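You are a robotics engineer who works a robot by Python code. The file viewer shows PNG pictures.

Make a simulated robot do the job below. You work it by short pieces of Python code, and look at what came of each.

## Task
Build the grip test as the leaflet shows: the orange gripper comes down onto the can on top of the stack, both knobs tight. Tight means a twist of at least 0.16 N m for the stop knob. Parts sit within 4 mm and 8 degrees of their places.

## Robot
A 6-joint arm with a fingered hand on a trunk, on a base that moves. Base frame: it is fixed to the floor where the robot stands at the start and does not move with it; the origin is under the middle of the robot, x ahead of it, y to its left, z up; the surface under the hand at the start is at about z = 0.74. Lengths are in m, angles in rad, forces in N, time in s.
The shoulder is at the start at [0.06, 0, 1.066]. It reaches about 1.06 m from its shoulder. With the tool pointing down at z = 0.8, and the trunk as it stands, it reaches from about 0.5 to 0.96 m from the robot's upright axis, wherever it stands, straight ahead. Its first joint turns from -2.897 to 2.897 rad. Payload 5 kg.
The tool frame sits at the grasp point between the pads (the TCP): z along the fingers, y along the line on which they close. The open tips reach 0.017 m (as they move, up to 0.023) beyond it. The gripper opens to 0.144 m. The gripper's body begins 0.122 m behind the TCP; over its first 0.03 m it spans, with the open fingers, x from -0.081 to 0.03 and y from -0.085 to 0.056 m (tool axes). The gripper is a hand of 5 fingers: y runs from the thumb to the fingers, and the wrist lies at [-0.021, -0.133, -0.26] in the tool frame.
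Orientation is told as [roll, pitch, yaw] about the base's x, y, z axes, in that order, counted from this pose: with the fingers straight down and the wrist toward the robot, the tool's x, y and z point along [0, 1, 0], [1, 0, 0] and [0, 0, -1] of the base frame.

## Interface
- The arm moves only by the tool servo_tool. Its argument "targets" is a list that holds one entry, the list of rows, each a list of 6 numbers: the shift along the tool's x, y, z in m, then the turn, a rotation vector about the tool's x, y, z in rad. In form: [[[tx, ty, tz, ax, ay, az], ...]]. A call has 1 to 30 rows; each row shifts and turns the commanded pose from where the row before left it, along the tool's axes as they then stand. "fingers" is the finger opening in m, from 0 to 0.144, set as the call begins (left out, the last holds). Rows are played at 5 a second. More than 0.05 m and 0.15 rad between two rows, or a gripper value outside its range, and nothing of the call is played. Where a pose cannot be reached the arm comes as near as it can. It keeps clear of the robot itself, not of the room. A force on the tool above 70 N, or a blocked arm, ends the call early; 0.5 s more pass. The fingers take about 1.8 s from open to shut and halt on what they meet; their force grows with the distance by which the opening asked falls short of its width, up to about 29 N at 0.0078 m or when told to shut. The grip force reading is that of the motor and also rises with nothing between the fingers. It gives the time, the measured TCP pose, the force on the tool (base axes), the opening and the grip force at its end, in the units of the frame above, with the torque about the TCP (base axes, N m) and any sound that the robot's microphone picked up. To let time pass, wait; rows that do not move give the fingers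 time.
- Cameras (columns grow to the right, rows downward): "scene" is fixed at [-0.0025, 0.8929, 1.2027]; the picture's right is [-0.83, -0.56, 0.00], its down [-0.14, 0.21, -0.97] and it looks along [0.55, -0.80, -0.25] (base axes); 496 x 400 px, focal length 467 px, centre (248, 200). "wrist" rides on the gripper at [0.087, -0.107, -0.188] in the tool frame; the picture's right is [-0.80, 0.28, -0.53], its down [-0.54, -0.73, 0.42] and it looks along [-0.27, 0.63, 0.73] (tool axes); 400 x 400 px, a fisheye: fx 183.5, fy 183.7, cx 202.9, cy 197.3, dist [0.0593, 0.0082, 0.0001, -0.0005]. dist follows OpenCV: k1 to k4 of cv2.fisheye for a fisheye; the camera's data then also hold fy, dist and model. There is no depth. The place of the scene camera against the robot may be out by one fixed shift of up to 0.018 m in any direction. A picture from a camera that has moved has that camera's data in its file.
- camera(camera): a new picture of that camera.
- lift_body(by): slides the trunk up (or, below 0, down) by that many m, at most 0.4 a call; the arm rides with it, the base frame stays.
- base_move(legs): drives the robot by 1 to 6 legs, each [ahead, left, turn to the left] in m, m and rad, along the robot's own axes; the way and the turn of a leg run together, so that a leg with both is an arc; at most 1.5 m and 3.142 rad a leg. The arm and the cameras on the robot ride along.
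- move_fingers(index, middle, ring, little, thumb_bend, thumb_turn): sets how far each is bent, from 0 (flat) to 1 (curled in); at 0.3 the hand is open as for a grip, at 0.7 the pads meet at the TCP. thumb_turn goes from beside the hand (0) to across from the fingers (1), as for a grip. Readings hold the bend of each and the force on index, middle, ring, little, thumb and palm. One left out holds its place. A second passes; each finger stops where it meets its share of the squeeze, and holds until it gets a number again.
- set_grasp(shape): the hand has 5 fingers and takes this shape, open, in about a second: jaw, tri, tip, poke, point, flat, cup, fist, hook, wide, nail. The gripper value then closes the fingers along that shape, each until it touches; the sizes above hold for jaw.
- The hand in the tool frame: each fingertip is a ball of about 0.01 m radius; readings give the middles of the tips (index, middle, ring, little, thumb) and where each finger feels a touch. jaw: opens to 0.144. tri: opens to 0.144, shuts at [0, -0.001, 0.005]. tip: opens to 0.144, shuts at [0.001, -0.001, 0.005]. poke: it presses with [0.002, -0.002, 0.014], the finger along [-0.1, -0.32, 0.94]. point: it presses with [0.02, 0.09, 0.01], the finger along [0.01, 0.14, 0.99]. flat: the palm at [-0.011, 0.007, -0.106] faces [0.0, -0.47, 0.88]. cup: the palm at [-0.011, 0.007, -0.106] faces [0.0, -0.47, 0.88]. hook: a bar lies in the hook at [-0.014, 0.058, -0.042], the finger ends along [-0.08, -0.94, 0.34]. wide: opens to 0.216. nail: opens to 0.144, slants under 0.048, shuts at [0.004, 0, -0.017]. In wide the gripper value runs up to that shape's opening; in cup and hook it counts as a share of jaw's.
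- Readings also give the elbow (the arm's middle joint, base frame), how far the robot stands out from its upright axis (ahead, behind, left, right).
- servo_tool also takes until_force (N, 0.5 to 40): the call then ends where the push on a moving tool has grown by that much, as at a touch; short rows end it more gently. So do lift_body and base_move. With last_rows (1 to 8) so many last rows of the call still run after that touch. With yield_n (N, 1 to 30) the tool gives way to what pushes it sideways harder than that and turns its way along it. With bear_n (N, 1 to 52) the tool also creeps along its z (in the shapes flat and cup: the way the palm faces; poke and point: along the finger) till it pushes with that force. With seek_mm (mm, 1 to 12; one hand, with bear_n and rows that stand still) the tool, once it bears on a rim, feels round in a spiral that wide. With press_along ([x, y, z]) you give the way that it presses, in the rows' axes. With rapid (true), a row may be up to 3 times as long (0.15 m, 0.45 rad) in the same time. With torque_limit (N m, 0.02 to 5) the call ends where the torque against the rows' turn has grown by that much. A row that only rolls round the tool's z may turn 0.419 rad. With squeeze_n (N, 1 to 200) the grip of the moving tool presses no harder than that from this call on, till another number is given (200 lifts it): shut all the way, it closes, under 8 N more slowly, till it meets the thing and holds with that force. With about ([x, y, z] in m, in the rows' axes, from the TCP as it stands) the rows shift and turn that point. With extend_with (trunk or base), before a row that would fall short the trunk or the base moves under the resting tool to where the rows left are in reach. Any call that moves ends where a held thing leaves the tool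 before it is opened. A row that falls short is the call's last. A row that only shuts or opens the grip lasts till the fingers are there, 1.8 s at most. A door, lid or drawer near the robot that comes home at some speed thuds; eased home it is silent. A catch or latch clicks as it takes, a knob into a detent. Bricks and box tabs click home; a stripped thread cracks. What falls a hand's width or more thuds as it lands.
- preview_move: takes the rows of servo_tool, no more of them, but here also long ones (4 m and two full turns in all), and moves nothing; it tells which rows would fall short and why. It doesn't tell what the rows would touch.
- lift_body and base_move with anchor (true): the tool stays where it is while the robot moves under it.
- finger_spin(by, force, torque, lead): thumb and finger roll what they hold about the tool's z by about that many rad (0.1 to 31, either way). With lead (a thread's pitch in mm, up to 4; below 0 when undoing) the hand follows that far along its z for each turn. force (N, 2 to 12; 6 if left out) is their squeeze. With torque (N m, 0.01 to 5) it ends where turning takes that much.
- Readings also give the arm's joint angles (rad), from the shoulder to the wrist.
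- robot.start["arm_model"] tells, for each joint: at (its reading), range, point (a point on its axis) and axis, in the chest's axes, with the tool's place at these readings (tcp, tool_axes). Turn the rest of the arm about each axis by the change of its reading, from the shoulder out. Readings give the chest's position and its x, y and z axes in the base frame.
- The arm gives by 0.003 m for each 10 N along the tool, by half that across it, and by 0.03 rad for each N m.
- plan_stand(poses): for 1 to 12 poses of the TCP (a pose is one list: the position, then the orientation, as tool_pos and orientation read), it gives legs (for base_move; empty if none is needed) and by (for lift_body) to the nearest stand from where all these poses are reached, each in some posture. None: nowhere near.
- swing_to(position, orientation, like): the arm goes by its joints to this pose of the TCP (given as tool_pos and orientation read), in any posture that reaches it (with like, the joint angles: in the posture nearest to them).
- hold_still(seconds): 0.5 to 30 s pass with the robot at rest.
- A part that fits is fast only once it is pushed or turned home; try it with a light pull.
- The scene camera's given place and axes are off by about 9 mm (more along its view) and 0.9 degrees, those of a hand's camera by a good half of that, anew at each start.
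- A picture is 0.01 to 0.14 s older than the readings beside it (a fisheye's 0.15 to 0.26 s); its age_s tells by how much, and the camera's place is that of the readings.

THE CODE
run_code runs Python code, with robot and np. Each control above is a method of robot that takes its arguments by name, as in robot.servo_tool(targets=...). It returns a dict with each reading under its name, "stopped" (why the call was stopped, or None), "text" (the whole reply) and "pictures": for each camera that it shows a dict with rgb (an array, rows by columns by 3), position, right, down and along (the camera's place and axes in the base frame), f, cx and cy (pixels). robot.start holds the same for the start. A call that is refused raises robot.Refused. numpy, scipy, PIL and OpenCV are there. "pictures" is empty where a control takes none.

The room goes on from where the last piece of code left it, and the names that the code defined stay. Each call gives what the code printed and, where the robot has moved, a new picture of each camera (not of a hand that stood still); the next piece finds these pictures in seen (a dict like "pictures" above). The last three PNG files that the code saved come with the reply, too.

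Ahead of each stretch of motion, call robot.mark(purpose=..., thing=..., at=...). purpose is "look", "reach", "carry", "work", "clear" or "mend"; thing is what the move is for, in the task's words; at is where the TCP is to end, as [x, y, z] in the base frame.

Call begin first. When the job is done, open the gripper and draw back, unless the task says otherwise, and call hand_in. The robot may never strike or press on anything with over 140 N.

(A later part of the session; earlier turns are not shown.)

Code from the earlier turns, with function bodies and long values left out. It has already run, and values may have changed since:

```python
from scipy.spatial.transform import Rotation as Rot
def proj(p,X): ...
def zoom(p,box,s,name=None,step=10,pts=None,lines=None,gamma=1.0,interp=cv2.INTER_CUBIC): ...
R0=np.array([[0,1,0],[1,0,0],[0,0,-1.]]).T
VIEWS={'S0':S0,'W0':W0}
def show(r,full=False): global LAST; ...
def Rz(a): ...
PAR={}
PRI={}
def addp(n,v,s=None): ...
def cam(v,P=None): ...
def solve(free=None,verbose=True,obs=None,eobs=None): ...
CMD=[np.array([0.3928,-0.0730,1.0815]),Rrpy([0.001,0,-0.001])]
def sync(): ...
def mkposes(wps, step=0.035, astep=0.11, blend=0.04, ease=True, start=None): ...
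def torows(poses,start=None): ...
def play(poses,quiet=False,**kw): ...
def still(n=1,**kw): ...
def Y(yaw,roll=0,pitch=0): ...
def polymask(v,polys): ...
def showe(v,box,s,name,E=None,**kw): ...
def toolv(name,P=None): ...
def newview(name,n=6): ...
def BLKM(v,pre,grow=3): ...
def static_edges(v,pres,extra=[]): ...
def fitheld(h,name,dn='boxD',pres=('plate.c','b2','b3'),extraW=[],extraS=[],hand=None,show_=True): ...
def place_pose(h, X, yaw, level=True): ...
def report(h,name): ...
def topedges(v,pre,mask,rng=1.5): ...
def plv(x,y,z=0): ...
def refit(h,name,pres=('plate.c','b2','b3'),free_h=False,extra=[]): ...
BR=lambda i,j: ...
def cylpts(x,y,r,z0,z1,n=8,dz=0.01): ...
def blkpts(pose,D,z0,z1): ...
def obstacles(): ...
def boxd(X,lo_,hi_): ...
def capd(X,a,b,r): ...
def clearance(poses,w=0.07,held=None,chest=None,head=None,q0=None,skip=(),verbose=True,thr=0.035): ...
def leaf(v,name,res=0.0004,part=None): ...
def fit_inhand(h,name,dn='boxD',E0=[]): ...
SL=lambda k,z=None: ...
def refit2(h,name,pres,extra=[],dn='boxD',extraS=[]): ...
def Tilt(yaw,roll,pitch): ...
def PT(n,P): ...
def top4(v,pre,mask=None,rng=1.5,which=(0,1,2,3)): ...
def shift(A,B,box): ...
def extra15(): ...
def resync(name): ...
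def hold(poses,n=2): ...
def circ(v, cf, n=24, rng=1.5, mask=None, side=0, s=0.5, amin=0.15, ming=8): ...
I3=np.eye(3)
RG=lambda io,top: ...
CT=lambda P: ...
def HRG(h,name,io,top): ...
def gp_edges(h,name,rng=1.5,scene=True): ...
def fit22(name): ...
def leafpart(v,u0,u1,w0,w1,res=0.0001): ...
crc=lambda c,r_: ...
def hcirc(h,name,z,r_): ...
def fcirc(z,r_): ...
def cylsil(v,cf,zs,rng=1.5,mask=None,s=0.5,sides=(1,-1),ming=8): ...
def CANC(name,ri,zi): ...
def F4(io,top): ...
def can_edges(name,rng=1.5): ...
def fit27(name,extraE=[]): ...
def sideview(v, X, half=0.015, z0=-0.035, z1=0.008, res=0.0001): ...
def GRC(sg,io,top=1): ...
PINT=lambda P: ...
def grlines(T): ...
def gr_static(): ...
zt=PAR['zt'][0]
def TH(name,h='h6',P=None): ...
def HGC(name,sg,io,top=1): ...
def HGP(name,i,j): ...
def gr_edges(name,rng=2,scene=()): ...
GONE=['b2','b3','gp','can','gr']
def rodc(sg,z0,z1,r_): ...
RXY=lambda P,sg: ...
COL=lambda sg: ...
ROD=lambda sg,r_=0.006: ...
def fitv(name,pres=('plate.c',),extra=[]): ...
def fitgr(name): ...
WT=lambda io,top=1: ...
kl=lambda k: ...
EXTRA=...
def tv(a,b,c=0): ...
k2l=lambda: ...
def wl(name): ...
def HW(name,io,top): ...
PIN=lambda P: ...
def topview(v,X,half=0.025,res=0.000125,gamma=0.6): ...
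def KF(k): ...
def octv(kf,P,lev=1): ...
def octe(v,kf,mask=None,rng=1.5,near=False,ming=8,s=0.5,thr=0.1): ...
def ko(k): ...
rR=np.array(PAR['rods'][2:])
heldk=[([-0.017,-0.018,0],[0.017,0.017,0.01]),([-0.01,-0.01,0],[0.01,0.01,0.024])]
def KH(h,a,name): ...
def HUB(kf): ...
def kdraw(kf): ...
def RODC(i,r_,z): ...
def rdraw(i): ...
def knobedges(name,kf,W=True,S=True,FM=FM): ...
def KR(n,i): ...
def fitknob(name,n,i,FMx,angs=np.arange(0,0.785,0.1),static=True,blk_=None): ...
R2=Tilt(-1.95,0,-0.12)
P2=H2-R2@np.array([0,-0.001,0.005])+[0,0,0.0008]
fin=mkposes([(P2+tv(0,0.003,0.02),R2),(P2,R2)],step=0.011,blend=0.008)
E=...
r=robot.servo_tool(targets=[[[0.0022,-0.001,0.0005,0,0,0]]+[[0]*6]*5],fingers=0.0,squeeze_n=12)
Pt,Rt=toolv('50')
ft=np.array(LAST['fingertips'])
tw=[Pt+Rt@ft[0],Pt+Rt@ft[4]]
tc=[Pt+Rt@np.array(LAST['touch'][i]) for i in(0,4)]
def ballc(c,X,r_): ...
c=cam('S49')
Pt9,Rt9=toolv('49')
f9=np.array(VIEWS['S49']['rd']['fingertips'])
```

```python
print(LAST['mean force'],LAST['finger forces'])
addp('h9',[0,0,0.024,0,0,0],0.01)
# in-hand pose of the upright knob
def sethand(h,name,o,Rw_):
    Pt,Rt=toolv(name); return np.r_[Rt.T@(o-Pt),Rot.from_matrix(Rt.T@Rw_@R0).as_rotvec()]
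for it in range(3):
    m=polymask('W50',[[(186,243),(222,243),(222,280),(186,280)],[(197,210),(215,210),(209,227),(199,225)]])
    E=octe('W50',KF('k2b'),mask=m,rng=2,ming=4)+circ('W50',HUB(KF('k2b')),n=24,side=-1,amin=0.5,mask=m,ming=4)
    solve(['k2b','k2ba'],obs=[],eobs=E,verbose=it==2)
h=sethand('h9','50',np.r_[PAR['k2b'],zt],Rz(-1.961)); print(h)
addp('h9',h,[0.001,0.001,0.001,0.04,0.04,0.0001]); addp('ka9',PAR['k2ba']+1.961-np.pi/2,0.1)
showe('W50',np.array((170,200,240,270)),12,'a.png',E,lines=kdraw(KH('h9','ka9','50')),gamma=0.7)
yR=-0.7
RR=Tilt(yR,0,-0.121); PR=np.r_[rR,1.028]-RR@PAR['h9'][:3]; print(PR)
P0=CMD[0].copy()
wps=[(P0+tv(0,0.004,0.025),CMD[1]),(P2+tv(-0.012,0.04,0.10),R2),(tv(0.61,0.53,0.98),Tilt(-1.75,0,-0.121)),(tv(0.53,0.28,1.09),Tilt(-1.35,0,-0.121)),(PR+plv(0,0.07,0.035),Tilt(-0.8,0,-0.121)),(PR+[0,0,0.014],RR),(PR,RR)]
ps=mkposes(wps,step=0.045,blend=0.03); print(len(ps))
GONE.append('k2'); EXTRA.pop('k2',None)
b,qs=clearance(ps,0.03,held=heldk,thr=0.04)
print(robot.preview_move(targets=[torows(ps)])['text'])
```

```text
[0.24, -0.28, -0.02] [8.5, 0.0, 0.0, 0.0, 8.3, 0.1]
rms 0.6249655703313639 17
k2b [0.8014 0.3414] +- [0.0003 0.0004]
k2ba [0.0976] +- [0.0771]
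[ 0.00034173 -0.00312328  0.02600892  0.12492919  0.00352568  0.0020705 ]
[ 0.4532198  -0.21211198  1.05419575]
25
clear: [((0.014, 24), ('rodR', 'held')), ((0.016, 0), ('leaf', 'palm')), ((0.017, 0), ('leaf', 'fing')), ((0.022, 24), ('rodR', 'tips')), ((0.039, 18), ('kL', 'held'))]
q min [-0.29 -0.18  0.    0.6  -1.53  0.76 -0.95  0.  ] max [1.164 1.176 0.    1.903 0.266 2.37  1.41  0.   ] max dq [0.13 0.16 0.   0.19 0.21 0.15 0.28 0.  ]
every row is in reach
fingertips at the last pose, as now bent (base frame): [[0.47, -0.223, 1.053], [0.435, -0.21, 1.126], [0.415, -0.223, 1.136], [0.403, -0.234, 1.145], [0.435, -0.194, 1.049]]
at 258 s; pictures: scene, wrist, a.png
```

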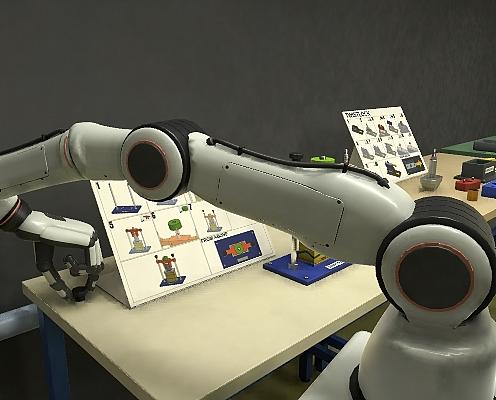

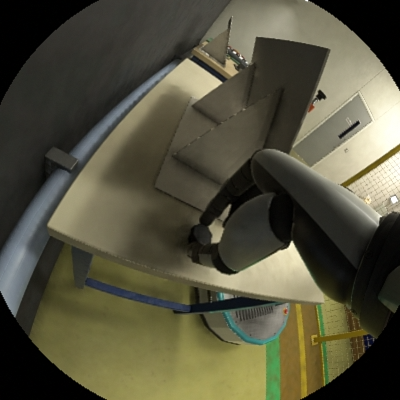

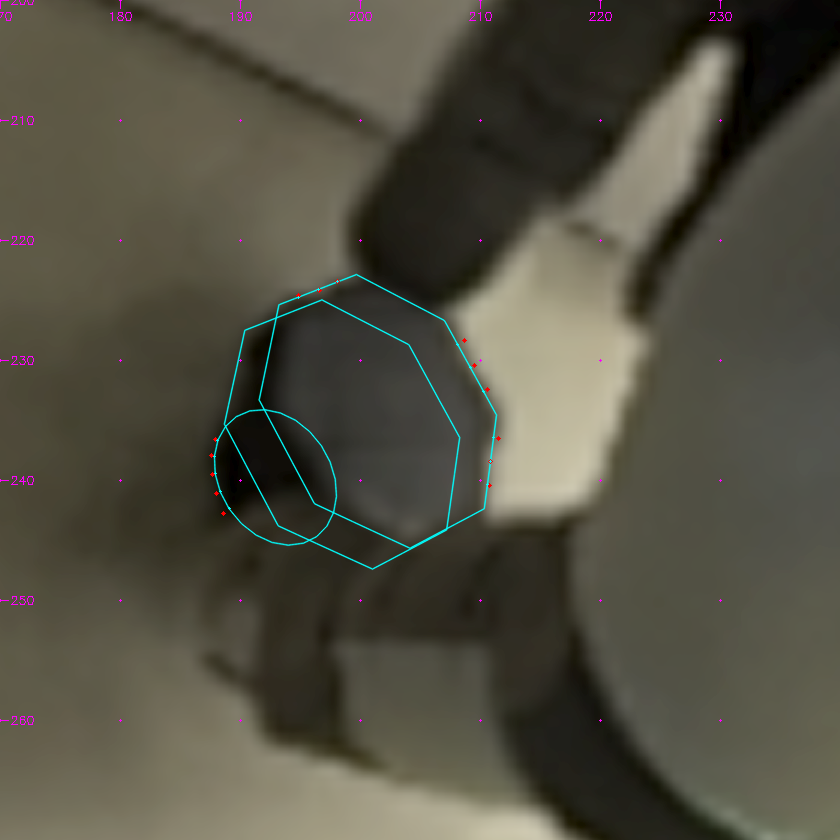

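```python
yR=-1.55
RR=Tilt(yR,0,-0.121); PR=np.r_[rR,1.028]-RR@PAR['h9'][:3]; print(PR)
robot.mark(purpose='carry',thing='second knob onto the right rod',at=[float(rR[0]),float(rR[1]),1.036])
r=play(hold([(CMD[0]+tv(0,0.0005,0.004),CMD[1].copy()),(CMD[0]+tv(0,0.001,0.008),CMD[1].copy())],2))
newview('51',scene=True)
zoom(cam('W51'),(170,200,240,270),12,'a.png',lines=kdraw(KH('h9','ka9','51')),gamma=0.7)
zoom(cam('S51'),(58,268,100,308),20,'b.png',lines=kdraw(KH('h9','ka9','51')),gamma=0.6)
resync('51'); P0=CMD[0].copy()
wps=[(P0+tv(0,0.004,0.02),CMD[1]),(P2+tv(-0.012,0.04,0.10),R2),(tv(0.61,0.53,0.98),Tilt(-1.8,0,-0.121)),(tv(0.53,0.28,1.09),Tilt(-1.65,0,-0.121)),(PR+plv(0,0.07,0.035),RR),(PR+[0,0,0.014],RR),(PR,RR)]
ps=mkposes(wps,step=0.042,blend=0.03); print(len(ps))
b,qs=clearance(ps,0.03,held=heldk,thr=0.04)
_=clearance([(np.r_[rR,1.027],Y(y)) for y in np.arange(-1.55,-2.6,-0.1)],0.04,q0=qs[-1][:7],skip=('rodR',),thr=0.04)
```

```text
[ 0.45312728 -0.21184386  1.05419575]
t 259.1 pos [0.8036, 0.3442, 0.776] ori [-0.003, -0.121, -1.961] F [0.5, -0.4, 0.2] T [0.0, 0.0, -0.03] w 0.029 gf 11.7 stopped None
   q [-0.188, 1.208, 0.0, 0.63, -1.393, 2.169, 1.414] chest [0.0481, 0.3675, 1.0009] ff [9.8, 0.0, 0.0, 0.0, 9.8, 0.0]
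   err mm [2.2 1.6 0.8] rot [ 0.     0.003 -0.011] rows 4
   >> ['mean force: [-0.22, -0.05, 0.3]', 'touch: [[0.0009, 0.0145, 0.0044], -, -, -, [0.0015, -0.0149, 0.0042]]', "joints allow a turn about the tool's z of: [0.0, -1.745]"]
Traceback (most recent call last):
  File "code124", line 5, in <module>
    newview('51',scene=True)
    ~~~~~~~^^^^^^^^^^^^^^^^^
TypeError: newview() got an unexpected keyword argument 'scene'
at 259 s; pictures: scene, wrist
```

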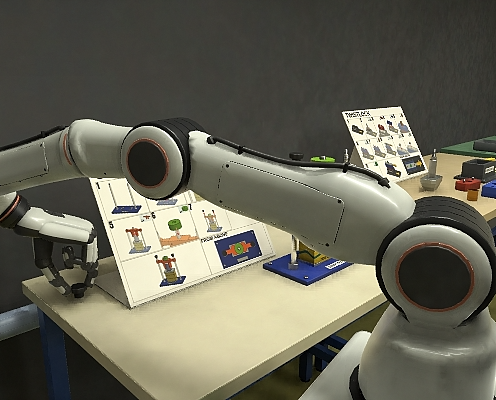

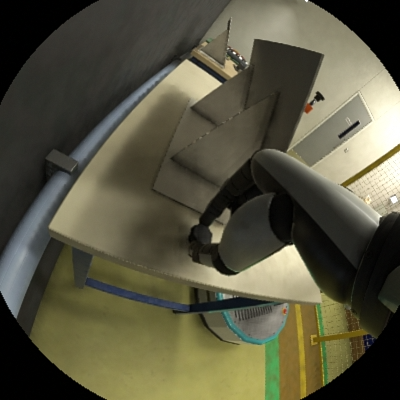

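```python
newview('51')
zoom(cam('W51'),(170,200,240,270),12,'a.png',lines=kdraw(KH('h9','ka9','51')),gamma=0.7)
zoom(cam('S51'),(58,268,100,308),20,'b.png',lines=kdraw(KH('h9','ka9','51')),gamma=0.6)
resync('51'); P0=CMD[0].copy()
wps=[(P0+tv(0,0.004,0.02),CMD[1]),(P2+tv(-0.012,0.04,0.10),R2),(tv(0.61,0.53,0.98),Tilt(-1.8,0,-0.121)),(tv(0.53,0.28,1.09),Tilt(-1.65,0,-0.121)),(PR+plv(0,0.07,0.035),RR),(PR+[0,0,0.014],RR),(PR,RR)]
ps=mkposes(wps,step=0.042,blend=0.03); print(len(ps))
b,qs=clearance(ps,0.03,held=heldk,thr=0.04)
_=clearance([(np.r_[rR,1.027],Y(y)) for y in np.arange(-1.55,-2.6,-0.1)],0.04,q0=qs[-1][:7],skip=('rodR',),thr=0.04)
```

```text
wrist noise 2.3092263342430153
scene noise 0.40836021505376346
26
clear: [((0.014, 25), ('rodR', 'held')), ((0.018, 0), ('leaf', 'palm')), ((0.019, 0), ('leaf', 'fing')), ((0.022, 25), ('rodR', 'tips')), ((0.039, 19), ('kL', 'held'))]
q min [-0.28 -0.02  0.    0.59 -1.53  0.95  0.66  0.  ] max [ 0.906  1.179  0.     1.744 -0.856  2.377  1.387  0.   ] max dq [0.09 0.14 0.   0.17 0.07 0.11 0.1  0.  ]
clear: [((0.021, 9), ('wt2', 'tips')), ((0.032, 10), ('gr2', 'tips')), ((0.035, 6), ('gr2', 'fing')), ((0.039, 0), ('wt2', 'fing'))]
q min [ 0.82  0.29  0.    0.93 -1.31  1.02  0.54  0.  ] max [ 0.939  0.663  0.     1.472 -0.736  2.017  1.032  0.   ] max dq [0.02 0.05 0.   0.09 0.08 0.12 0.11 0.  ]
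at 259 s; pictures: a.png, b.png
```

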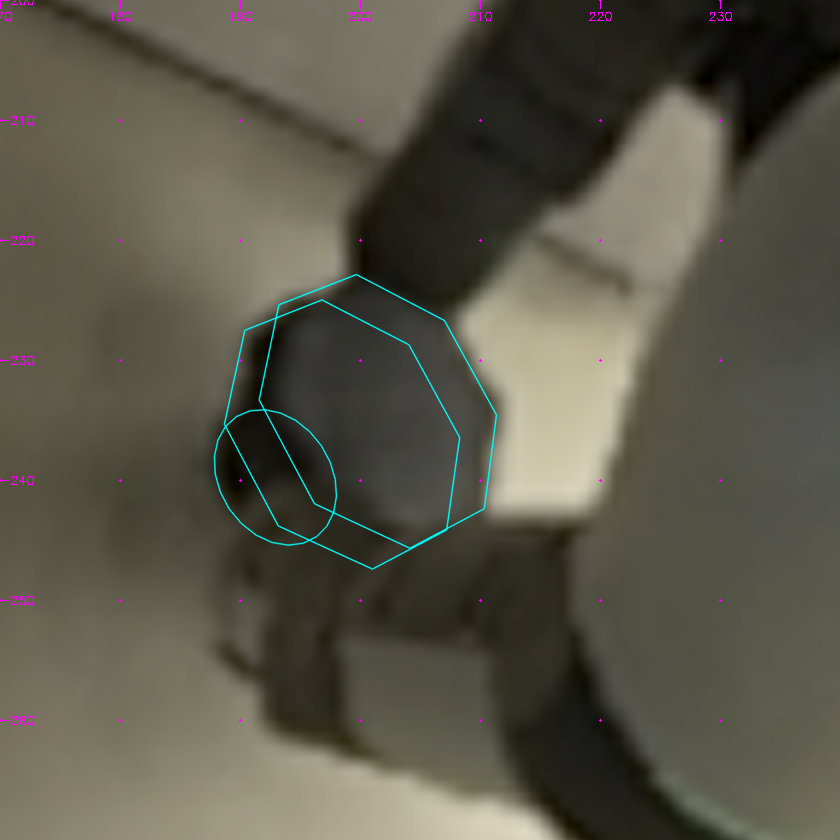

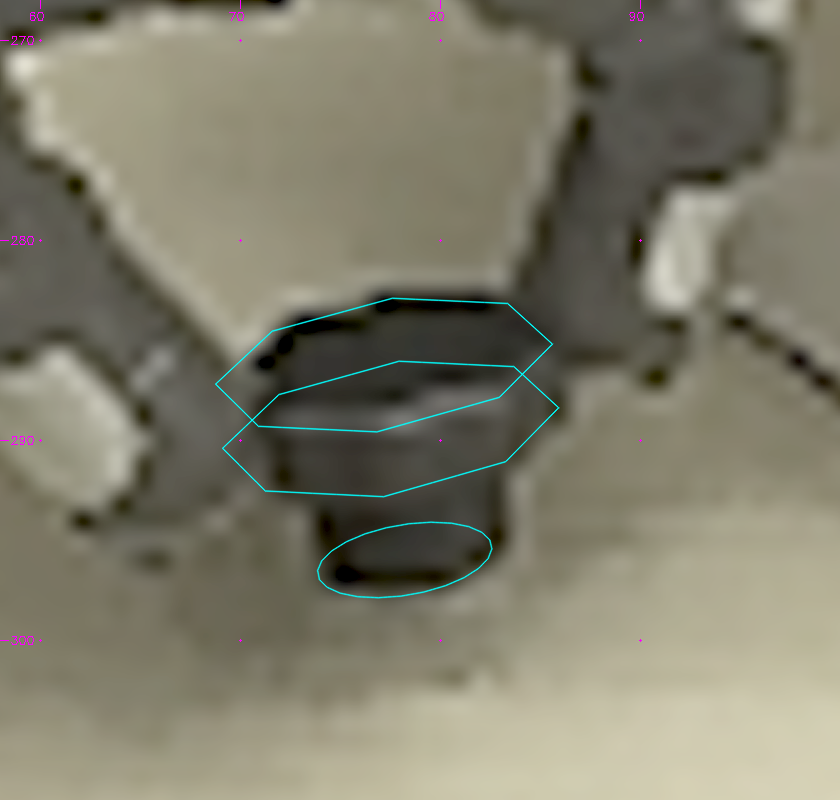

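```python
r=play(hold(ps,3))
newview('52')
kf=KH('h9','ka9','52')
zoom(cam('W52'),(140,195,230,285),10,'a.png',lines=kdraw(kf)+rdraw(1),gamma=0.7)
zoom(cam('S52'),(325,120,365,170),18,'b.png',lines=kdraw(kf)+rdraw(1),gamma=0.6)
o,R=report('h9','52'); print('knob - rod',((o[:2]-rR)*1000).round(1),o)
```

```text
t 265.7 pos [0.4516, -0.2107, 1.0533] ori [-0.007, -0.123, -1.552] F [0.0, 0.5, 0.4] T [-0.03, -0.03, 0.0] w 0.0286 gf 12.2 stopped None
   q [0.899, 0.213, 0.0, 1.553, -0.871, 0.958, 0.691] chest [0.0464, 0.3673, 0.9994] ff [9.6, 0.0, 0.0, 0.0, 9.4, 0.1]
   err mm [-1.5  1.1 -0.9] rot [-0.002  0.007 -0.003] rows 29
   >> ['mean force: [0.08, -0.16, -0.35]', 'touch: [[0.0007, 0.0147, 0.0054], -, -, -, [0.0016, -0.0156, 0.0048]]', "joints allow a turn about the tool's z of: [1.396, -2.269]"]
wrist noise 4.267303817575376
scene noise 0.40688088037634407
held at [ -1.6 -93.7 285.6] rpy rel plate [-2.000e-03  1.000e-03 -1.336e+00]
knob - rod [-0.9  1.5] [ 0.4525636  -0.2103779   1.02659968]
at 266 s; pictures: scene, wrist, a.png, b.png
```

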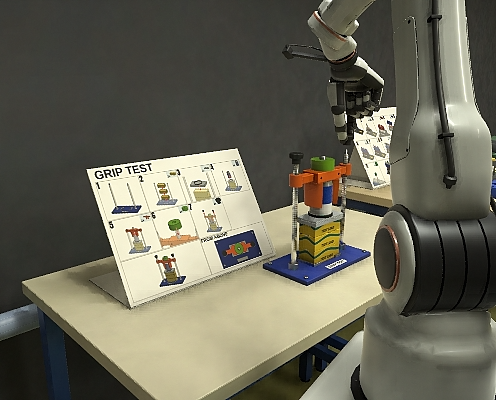

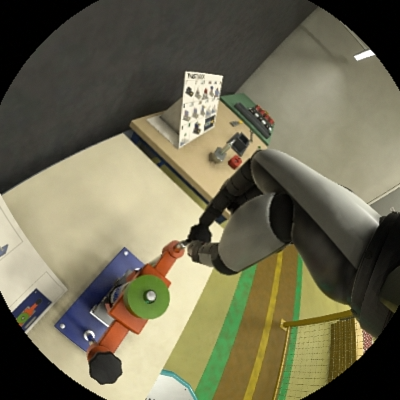

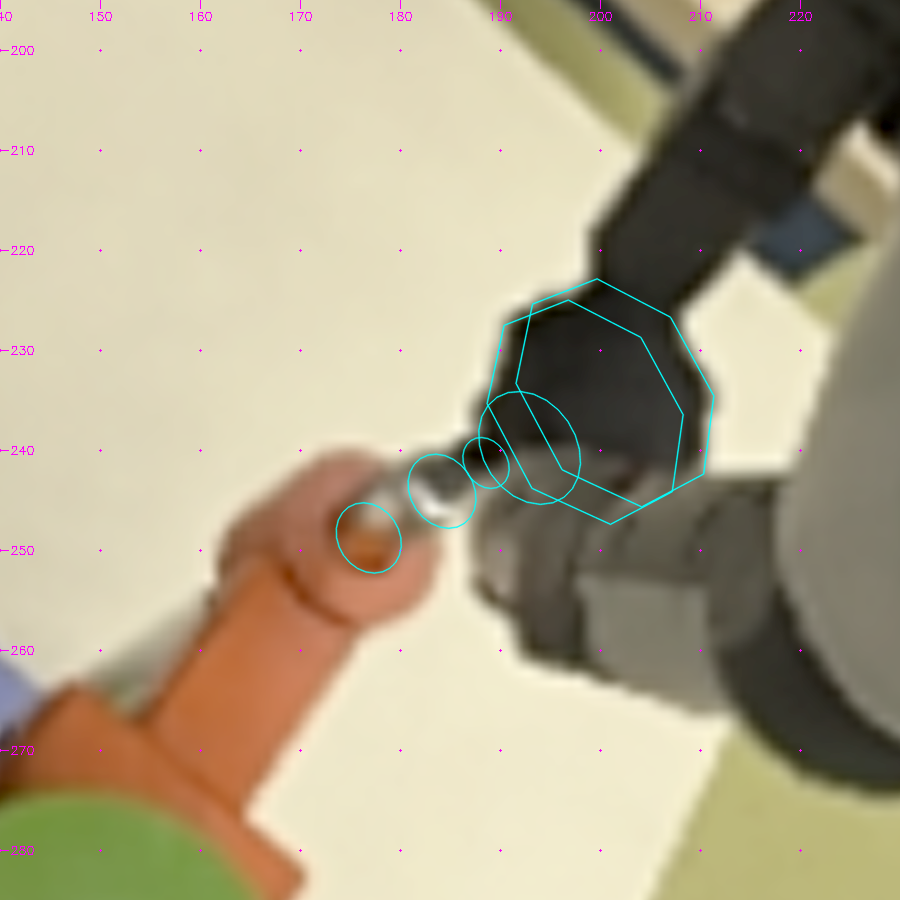

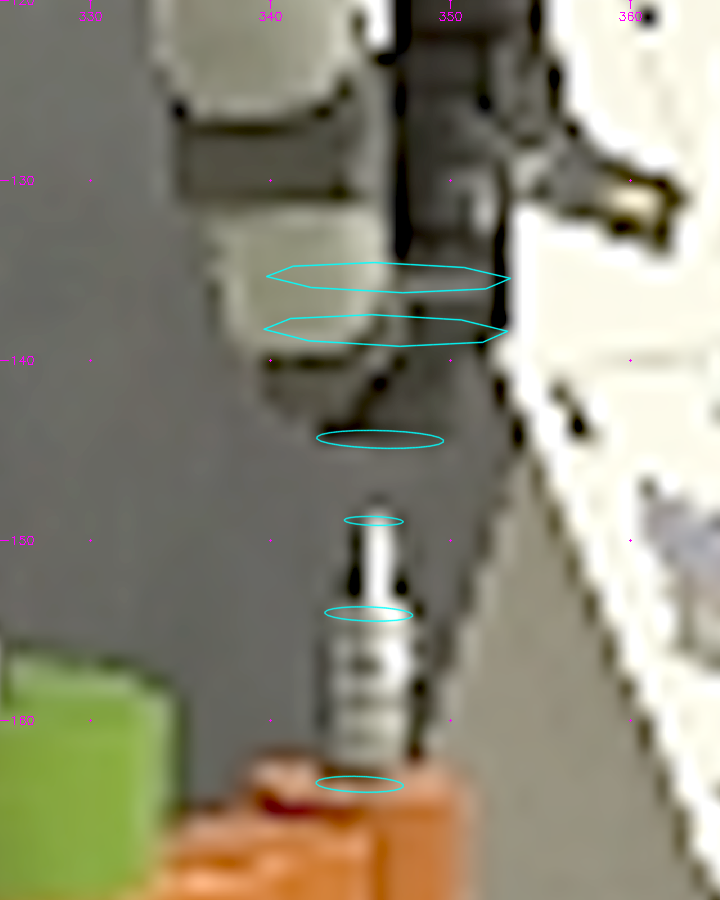

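```python
PRI['h9']=(PAR['h9'].copy(),np.array([0.001,0.001,0.001,0.03,0.03,0.0001]))
FM5=[[(189,240),(206,240),(222,241),(222,280),(186,280),(186,246)],[(197,212),(215,212),(210,227),(199,225)],[(183,238.5),(189,238),(189,244),(183,244)]]
blk52=[(138,256),(170,232),(190,250),(150,340),(120,385),(85,380),(88,310),(110,285)]
WT2=lambda io:(lambda P:(np.r_[P['wt2'],1.0025],I3,P['wtD'][io]))
for it in range(3):
    E=knobedges('52',kf,S=False,FM=FM5)
    E+=octe('W51',KH('h9','ka9','51'),mask=polymask('W51',FM5[:2]),ming=4)
    E+=circ('S52',HUB(kf),n=24,side=-1,amin=0.7,ming=4)+circ('S51',HUB(KH('h9','ka9','51')),n=24,side=-1,amin=0.7,ming=4)
    E+=cylsil('S51',HUB(KH('h9','ka9','51')),[0.002,0.004,0.006],ming=4,s=0.6)
    E+=static_edges('W52',('plate.c',),[blk52])
    E+=cylsil('W52',RODC(1,0.006,0.741),np.linspace(0.248,0.259,4),ming=5)
    E+=cylsil('W52',RODC(1,0.004,0.741),[0.268,0.271],ming=5,sides=(1,))
    E+=octe('W52',KR('kL',0))
    solve(['h9','ka9','vW52','vW51'],obs=[],eobs=E,verbose=it==2)
showe('W52',np.array((165,215,225,265)),15,'a.png',E,lines=kdraw(kf)+rdraw(1),gamma=0.7)
showe('W52',np.array((40,220,220,400)),5,'c.png',E,lines=kdraw(KR('kL',0)),step=20)
o,R=report('h9','52'); print('knob - rod',((o[:2]-rR)*1000).round(1),o)
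g=VIEWS['S52']['rgb'].astype(float).mean(2); print(np.arange(339,354)); print(g[139:156,339:354].round().astype(int)); print(proj(cam('S52'),o),proj(cam('S52'),np.r_[rR,1.015]))
```

```text
rms 0.6884579798431466 96
h9 [ 0.0008 -0.0024  0.0257  0.1132  0.0371  0.0021] +- [0.0005 0.0005 0.0005 0.0279 0.0325 0.0001]
ka9 [0.5044] +- [0.0658]
vW52 [-0.0009 -0.0004 -0.      0.0007  0.0017 -0.0006] +- [0.0004 0.0004 0.0004 0.0011 0.0013 0.0012]
vW51 [-0.0003 -0.0002 -0.0002 -0.      0.      0.0001] +- [0.0007 0.0006 0.0006 0.0014 0.0015 0.0015]
held at [ -2.3 -94.8 286. ] rpy rel plate [ 0.03  -0.01  -1.334]
knob - rod [-1.8  0.6] [ 0.4516892  -0.21125178  1.02697191]
[339 340 341 342 343 344 345 346 347 348 349 350 351 352 353]
[[ 91  98 106 108 108  91  21  43  55  21  26  26  21   7 164]
 [ 60  10  24   6  13  17  38  72   6  23  22  29  48  38 187]
 [ 55  30  35  37  36  41  39   2  17  25  21  35  60  42  41]
 [ 58  28  33  36  38  44  14   7  25  25  31  38  58  53  14]
 [ 55  56  37  43  29  26   5  23  29  32  31  44  56  56  33]
 [ 55  57  58  57   5   2   7  14  20  27  26  37  55  55  46]
 [ 53  54  55  57  53  59  61  49  50  50  46  57  53  55  47]
 [ 55  55  55  55  57  57  60  61  61  59  55  56  54  52  42]
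 [ 54  54  54  55  56  57  59  57  57  55  52  53  53  50  63]
 [ 54  55  56  54  57  56  51  45  51  53  55  52  54  47  52]
 [ 54  55  55  53  57  57  39 178  44  49  53  54  51  44 104]
 [ 55  55  54  54  56  54  19 247  76  48  54  55  50  35 111]
 [ 57  55  54  52  54  58  24 255  89  42  54  53  46  54 109]
 [ 57  57  55  52  56  32  12 255  35  44  56  52  41 108  98]
 [ 56  56  56  54  54  29  22 255  30  34  55  51  34 113  97]
 [ 56  55  55  54  47  82  89 208 251  25  49  46  55 110  96]
 [ 56  56  56  56  48  63  66 143 190  94  42  39 112 103  99]]
[346.56301619 144.21518148] [345.73081154 148.91306411]
at 266 s; pictures: a.png, c.png
```

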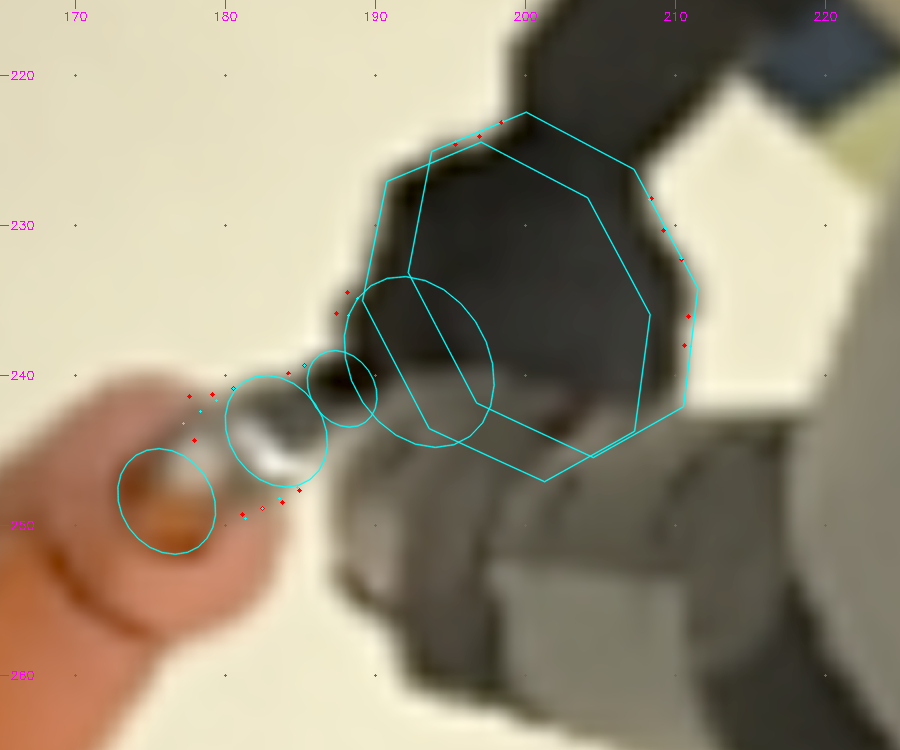

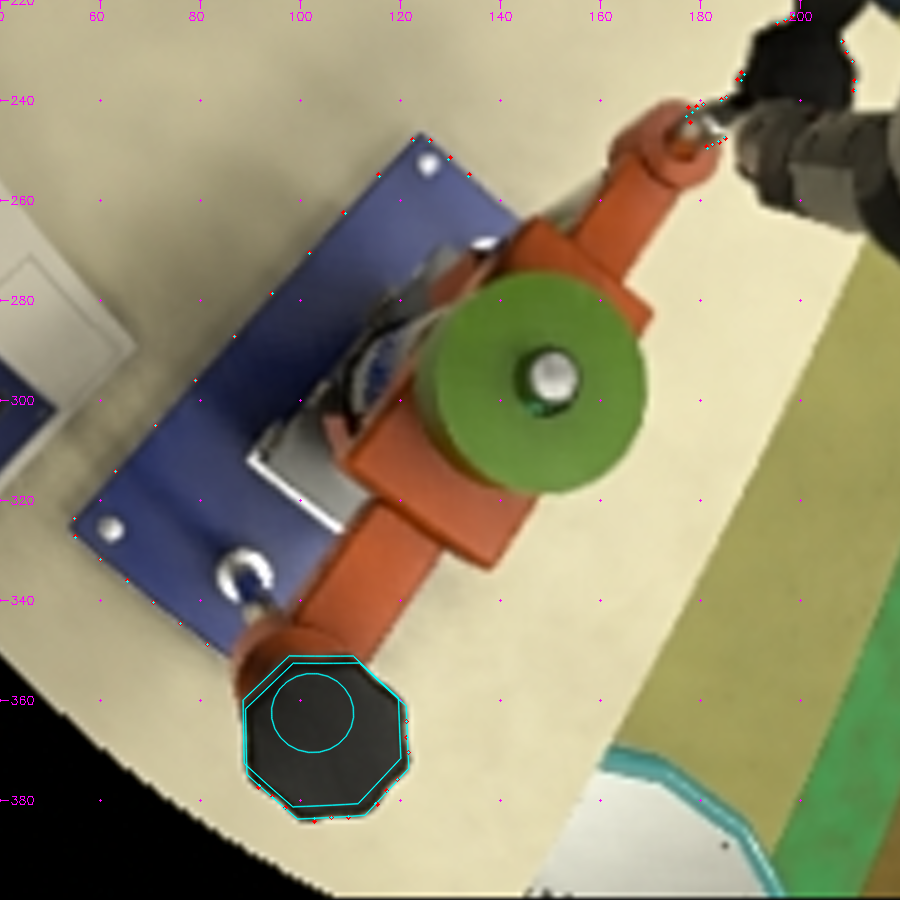

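```python
resync('52')
d=np.r_[0.0013,-0.0004,0]
P0=CMD[0].copy()
ps=[(P0+d*min(1,(i+1)/2)+[0,0,-z],CMD[1].copy()) for i,z in enumerate(np.r_[0.003,0.006,0.009,np.arange(0.011,0.0225,0.0016)])]
r=play(ps,until_force=3)
newview('53')
kf=KH('h9','ka9','53')
zoom(cam('W53'),(165,215,225,265),15,'a.png',lines=kdraw(kf)+rdraw(1),gamma=0.7)
zoom(cam('S53'),(325,125,365,170),20,'b.png',lines=kdraw(kf)+rdraw(1),gamma=0.6)
o,R=report('h9','53'); print('knob - rod',((o[:2]-rR)*1000).round(1),o)
```

```text
t 268.5 pos [0.4539, -0.212, 1.0352] ori [-0.007, -0.122, -1.551] F [1.6, -1.5, -0.7] T [0.04, -0.01, 0.0] w 0.0278 gf 12.0 stopped stopped in row 11: the force on the tool changed by as much as was asked; the commanded pose now lies on the row's line, as far along as the tool got
   q [0.899, 0.227, 0.0, 1.58, -0.88, 0.92, 0.731] chest [0.0466, 0.3672, 0.9994] ff [10.3, 0.0, 0.1, 0.0, 9.6, 0.0]
   err mm [ 1.5 -1.1  4.6] rot [-0.001  0.007 -0.002] rows 11
   >> ['touch: [[0.0008, 0.0155, 0.0043], -, -, -, [0.0028, -0.0148, 0.0057]]', "joints allow a turn about the tool's z of: [1.396, -2.269]", "stopped in row 11: the force on the tool changed by as much as was asked; the commanded pose now lies on the row's line, as far along as the tool got"]
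wrist noise 3.3175469248242115
scene noise 0.4078494623655914
held at [ 2.000e-01 -9.540e+01  2.672e+02] rpy rel plate [ 0.031 -0.007 -1.334]
knob - rod [ 0.5 -0.6] [ 0.45393045 -0.21242978  1.00816506]
at 268 s; pictures: scene, wrist, a.png, b.png
```

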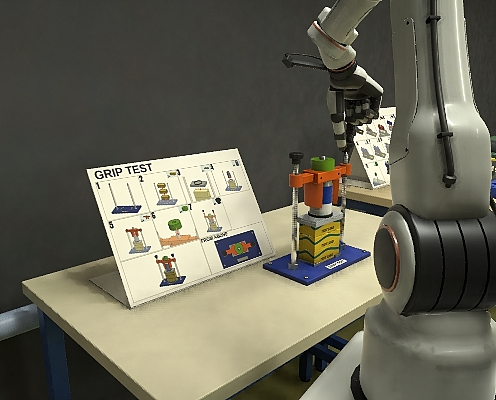

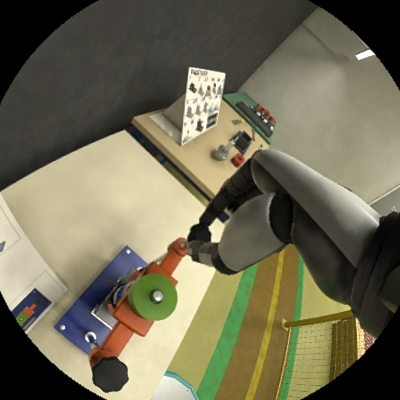

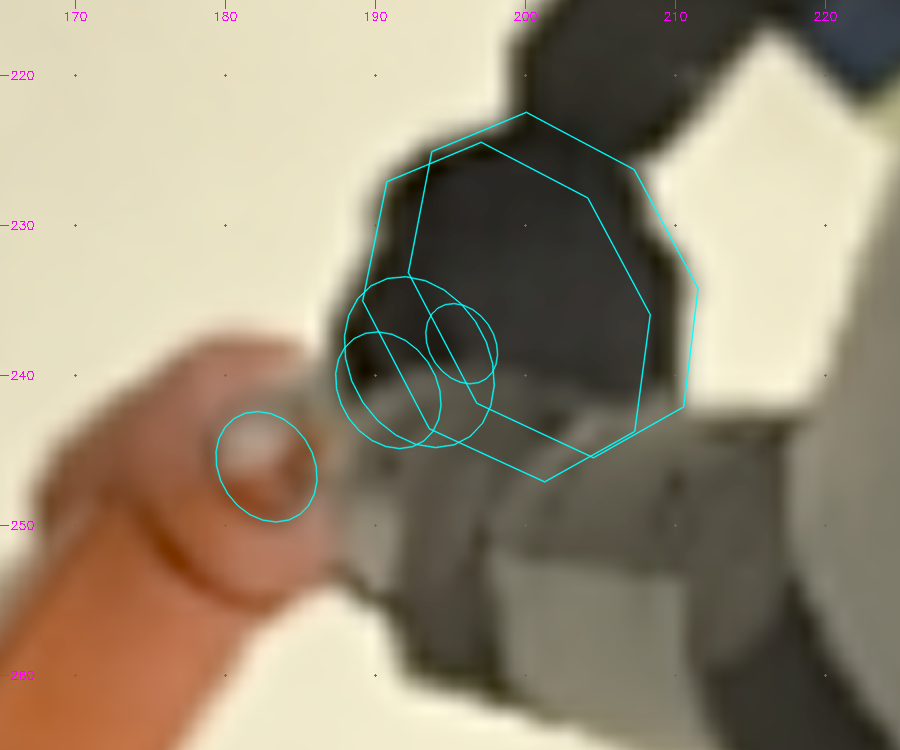

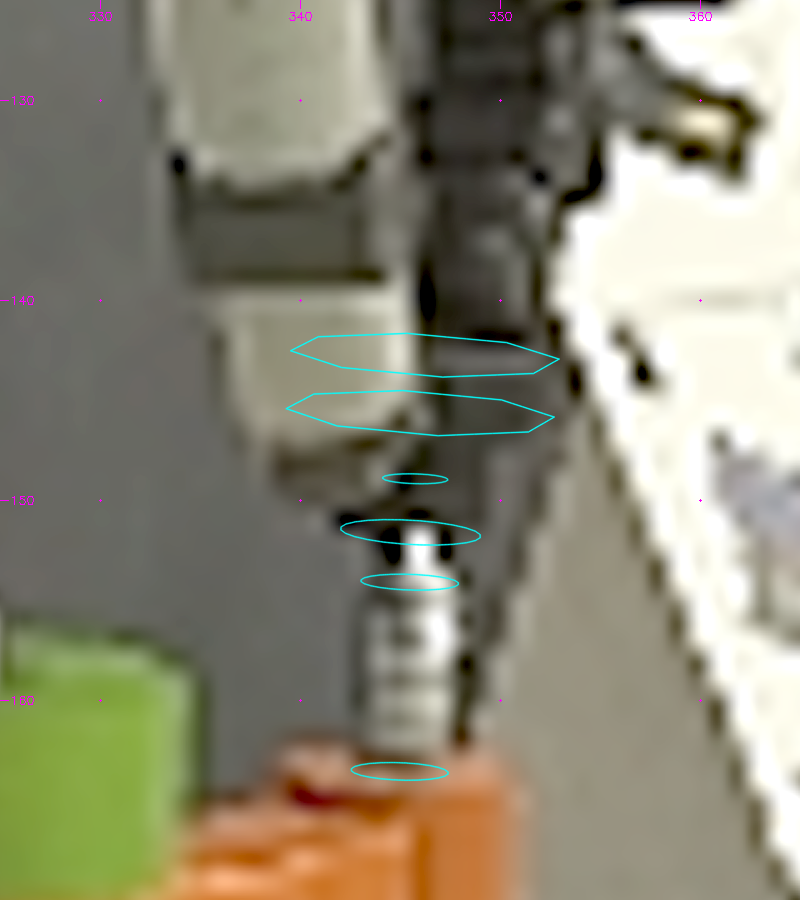

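```python
addp('h9b',PAR['h9'],[0.0015,0.0015,0.0007,0.03,0.03,0.0001])
kf=KH('h9b','ka9','53')
FM6=[[(187,240),(206,240),(222,241),(222,280),(186,280)],[(197,212),(215,212),(210,226),(199,224)]]
for it in range(3):
    E=knobedges('53',kf,S=False,FM=FM6)
    E+=circ('S53',HUB(kf),n=24,side=-1,amin=0.7,ming=4)
    E+=static_edges('W53',('plate.c',),[blk52])
    E+=octe('W53',KR('kL',0))
    solve(['h9b','vW53'],obs=[],eobs=E,verbose=it==2)
o,R=report('h9b','53'); print('knob - rod',((o[:2]-rR)*1000).round(1),o)
Pt,Rt=toolv('53'); print('head in tool',((o+R[:,2]*0.0183-Pt)@Rt*1000).round(1),'rod axis at head height in tool',((np.r_[rR,o[2]+0.0183]-Pt)@Rt*1000).round(1))
showe('W53',np.array((165,215,225,265)),15,'a.png',E,lines=kdraw(kf)+rdraw(1),gamma=0.7)
```

```text
rms 0.5027662386432751 61
h9b [ 0.0021 -0.0027  0.0251  0.1046  0.0453  0.0021] +- [0.0005 0.0007 0.0006 0.0285 0.0264 0.0001]
vW53 [-0.      0.0003  0.0001  0.0006  0.0017 -0.0006] +- [0.0004 0.0004 0.0005 0.0011 0.0013 0.0015]
held at [  0.9 -94.3 268. ] rpy rel plate [ 0.038 -0.015 -1.334]
knob - rod [1.4 0.4] [ 0.45487445 -0.21150257  1.00895142]
head in tool [ 1.3 -0.8  6.9] rod axis at head height in tool [ 0.6 -0.2  7. ]
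at 268 s; pictures: a.png
```

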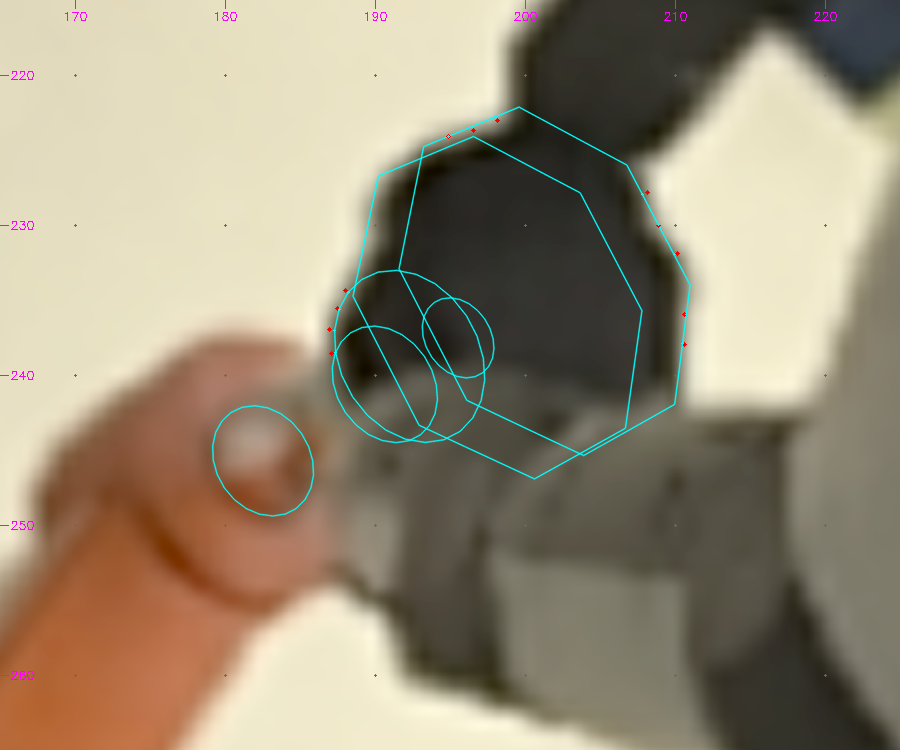

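```python
sync(); Rm=CMD[1].copy()
down=Rm.T@np.array([0,0,-1.]); ab=[0.001,-0.0005,0.007]
th=np.array([0.05,0.09,0.11,0.11,0.11,0.11,0.1,0.07])
sh=Rm.T@np.array([0.0005,-0.0003,0])
rows=[[float(x) for x in np.r_[sh*(i==0),down*t]] for i,t in enumerate(th)]+[[0]*6]*2
robot.mark(purpose='work',thing='second knob, screw it tight on the right rod',at=[float(rR[0]),float(rR[1]),1.027])
r=robot.servo_tool(targets=[rows],about=ab,bear_n=1.5,press_along=[float(x) for x in down],torque_limit=0.12); show(r); print(r['text']); sync()
newview('54')
kf=KH('h9b','ka9','54')
zoom(cam('W54'),(165,215,225,265),15,'a.png',lines=kdraw(kf)+rdraw(1),gamma=0.7)
zoom(cam('S54'),(325,125,365,170),20,'b.png',lines=kdraw(kf)+rdraw(1),gamma=0.6)
o,R=report('h9b','54'); print('knob - rod',((o[:2]-rR)*1000).round(1),o)
```

```text
t 270.6 pos [0.4565, -0.2112, 1.036] ori [-0.008, -0.116, -2.308] F [2.5, -3.5, 2.6] T [0.07, -0.05, 0.04] w 0.0271 gf 12.1 stopped None
   q [0.778, 0.536, 0.0, 1.143, -1.312, 1.761, 1.063] chest [0.0468, 0.3669, 0.9994] ff [11.9, 0.0, 0.0, 0.0, 10.4, 0.0]
t: 270.6
tool_pos: [0.4565, -0.2112, 1.036]
orientation: [-0.008, -0.116, -2.308]
ft_force: [2.5, -3.5, 2.6]
mean force: [1.8, -3.15, 2.32]
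ft_torque: [0.07, -0.05, 0.04]
width: 0.0271
gripper_force: 12.1
shape: tip
bend: [0.62, 1.0, 1.0, 1.0, 0.63, 1.0]
finger forces: [11.9, 0.0, 0.0, 0.0, 10.4, 0.0]
fingertips: [[0.0009, 0.0233, 0.0052], [-0.0131, -0.0023, -0.0841], [-0.036, -0.0061, -0.0933], [-0.0519, -0.0078, -0.1002], [0.0012, -0.0237, 0.0036]]
touch: [[0.0007, 0.0155, 0.0056], -, -, -, [0.002, -0.0153, 0.0055]]
joint angles: [0.778, 0.536, 0.0, 1.143, -1.312, 1.761, 1.063]
elbow: [0.2599, 0.215, 1.2844]
joints allow a turn about the tool's z of: [0.524, -2.793]
trunk travel left (down, up): [-0.409, 0.181]
robot x, y, heading: [0.0416, 0.3718, -0.007]
stands out: [0.596, 0.319, 0.319, 0.628]
chest position: [0.0468, 0.3669, 0.9994]
chest axes: [[1.0, -0.0075, -0.0008], [0.0075, 1.0, 0.0012], [0.0008, -0.0012, 1.0]]
wrist noise 7.230746599551009
scene noise 0.40764700940860216
held at [  0.8 -96.4 269. ] rpy rel plate [ 0.041 -0.012 -2.091]
knob - rod [ 0.9 -1.6] [ 0.45433619 -0.21346209  1.00996306]
at 271 s; pictures: scene, wrist, a.png, b.png
```

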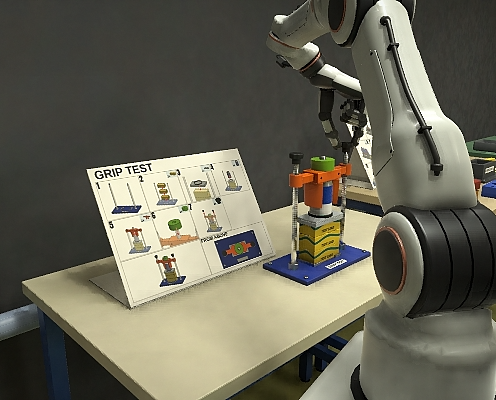

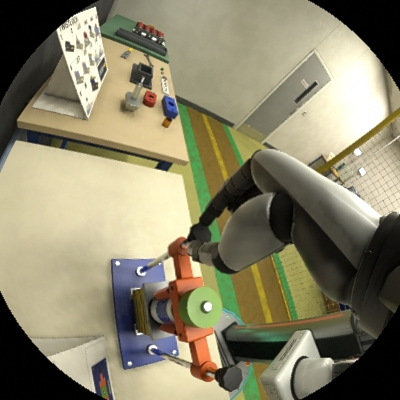

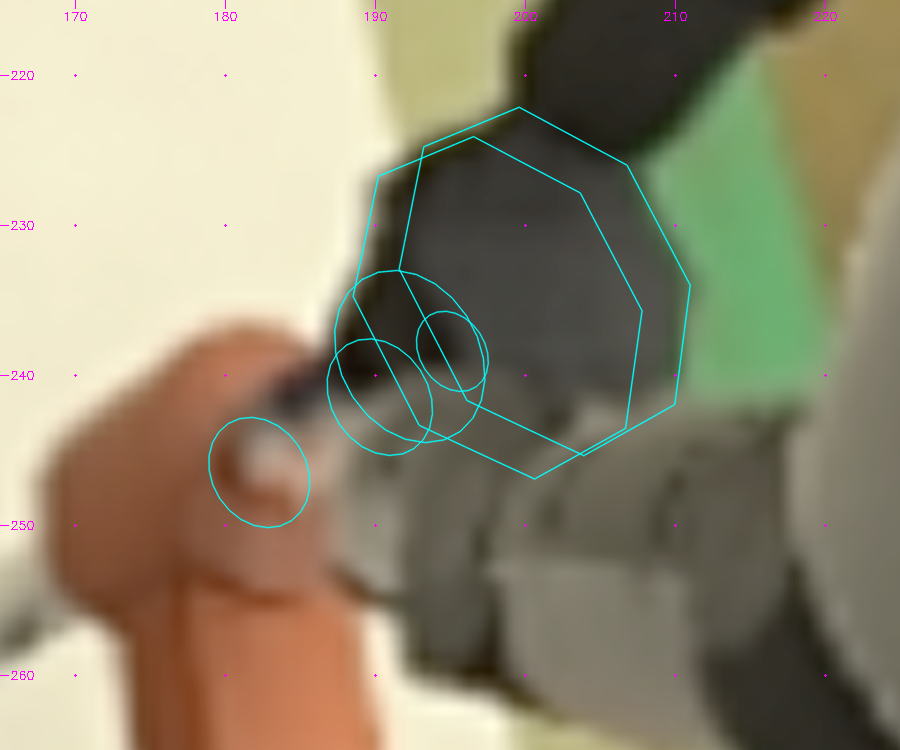

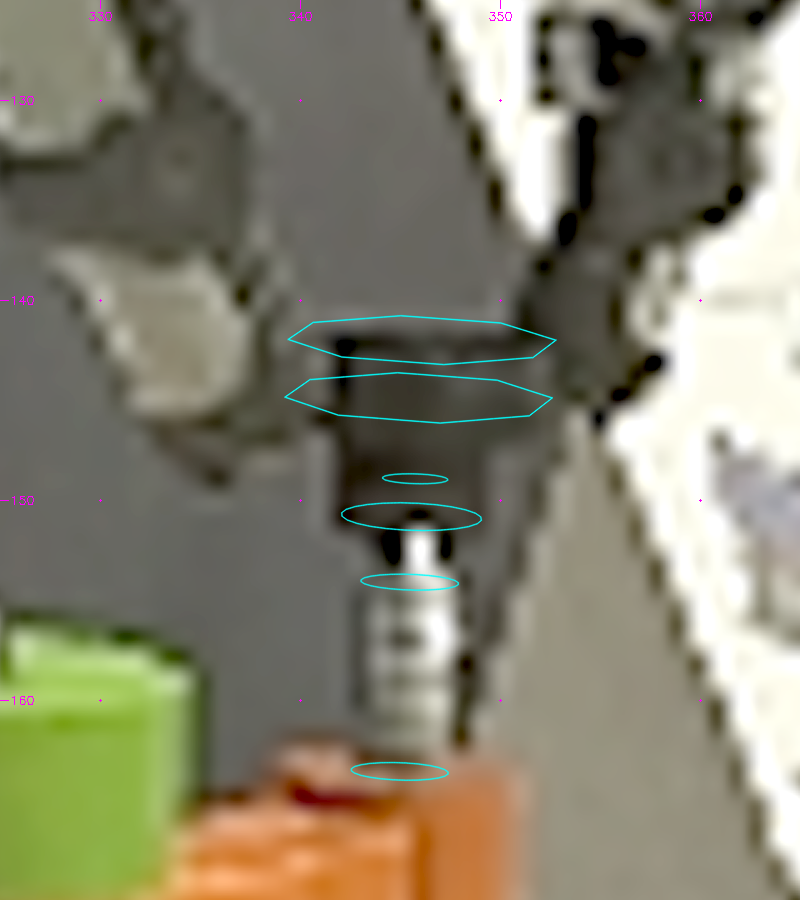

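```python
resync('54'); CMD[1]=toolv('54')[1].copy()
RS=Y(-1.5); PS=np.r_[rR,1.0325]-RS@np.array([0,-0.0006,0])
r=still(1,fingers=0.046)
ps=mkposes([(PS,RS)],astep=0.12)
r=play(hold(ps,3))
newview('55')
addp('kR',[0,0,1.009,0.0],[0.0008,0.0008,0.002,1.0])
FM7=[[(186,247),(222,245),(222,280),(186,280)],[(199,205),(218,205),(214,221),(200,221)]]
E=fitknob('55','kR',1,FM7,blk_=blk52)
kf=KR('kR',1)
showe('W55',np.array((170,205,230,265)),15,'a.png',E,lines=kdraw(kf),gamma=0.7)
showe('S55',np.array((325,125,365,170)),20,'b.png',E,lines=kdraw(kf),gamma=0.6)
Pt,Rt=toolv('55'); o,R=kf(PAR); print('head mid in tool',((o+[0,0,0.0185]-Pt)@Rt*1000).round(1),Pt)
```

```text
t 272.6 pos [0.4563, -0.2107, 1.036] ori [-0.007, -0.117, -2.308] F [0.7, -0.1, 0.4] T [-0.03, 0.01, -0.02] w 0.0458 gf 0.2 stopped None
   q [0.778, 0.536, 0.0, 1.143, -1.312, 1.763, 1.061] chest [0.0467, 0.3671, 0.9994] ff [0.0, 0.1, 0.0, 0.1, 0.0, 0.1]
   err mm [3.3 1.2 0.8] rot [0.002 0.002 0.   ] rows 1
   >> ['mean force: [0.53, -1.0, 0.37]', "joints allow a turn about the tool's z of: [0.524, -2.793]"]
t 274.9 pos [0.4545, -0.2118, 1.0314] ori [-0.004, -0.002, -1.5] F [-0.3, 1.1, 0.4] T [0.01, -0.03, 0.01] w 0.0461 gf 0.1 stopped None
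   q [0.942, 0.283, 0.0, 1.47, -0.702, 1.009, 0.476] chest [0.0464, 0.3672, 0.9994] ff [0.0, 0.1, 0.1, 0.0, 0.0, 0.0]
   err mm [ 1.   0.7 -1.1] rot [-0.002  0.004 -0.   ] rows 11
   >> ['mean force: [0.42, -0.1, -0.17]', "joints allow a turn about the tool's z of: [1.222, -1.92]"]
wrist noise 5.154535271219144
scene noise 0.406320564516129
knob kR [ 1.0000e-04  1.0000e-04  1.0085e+00 -2.1950e-01] rms 0.15 15
head mid in tool [0.1 1.1 4.5] [ 0.45346214 -0.21062855  1.03157254]
at 275 s; pictures: scene, wrist, a.png, b.png
```

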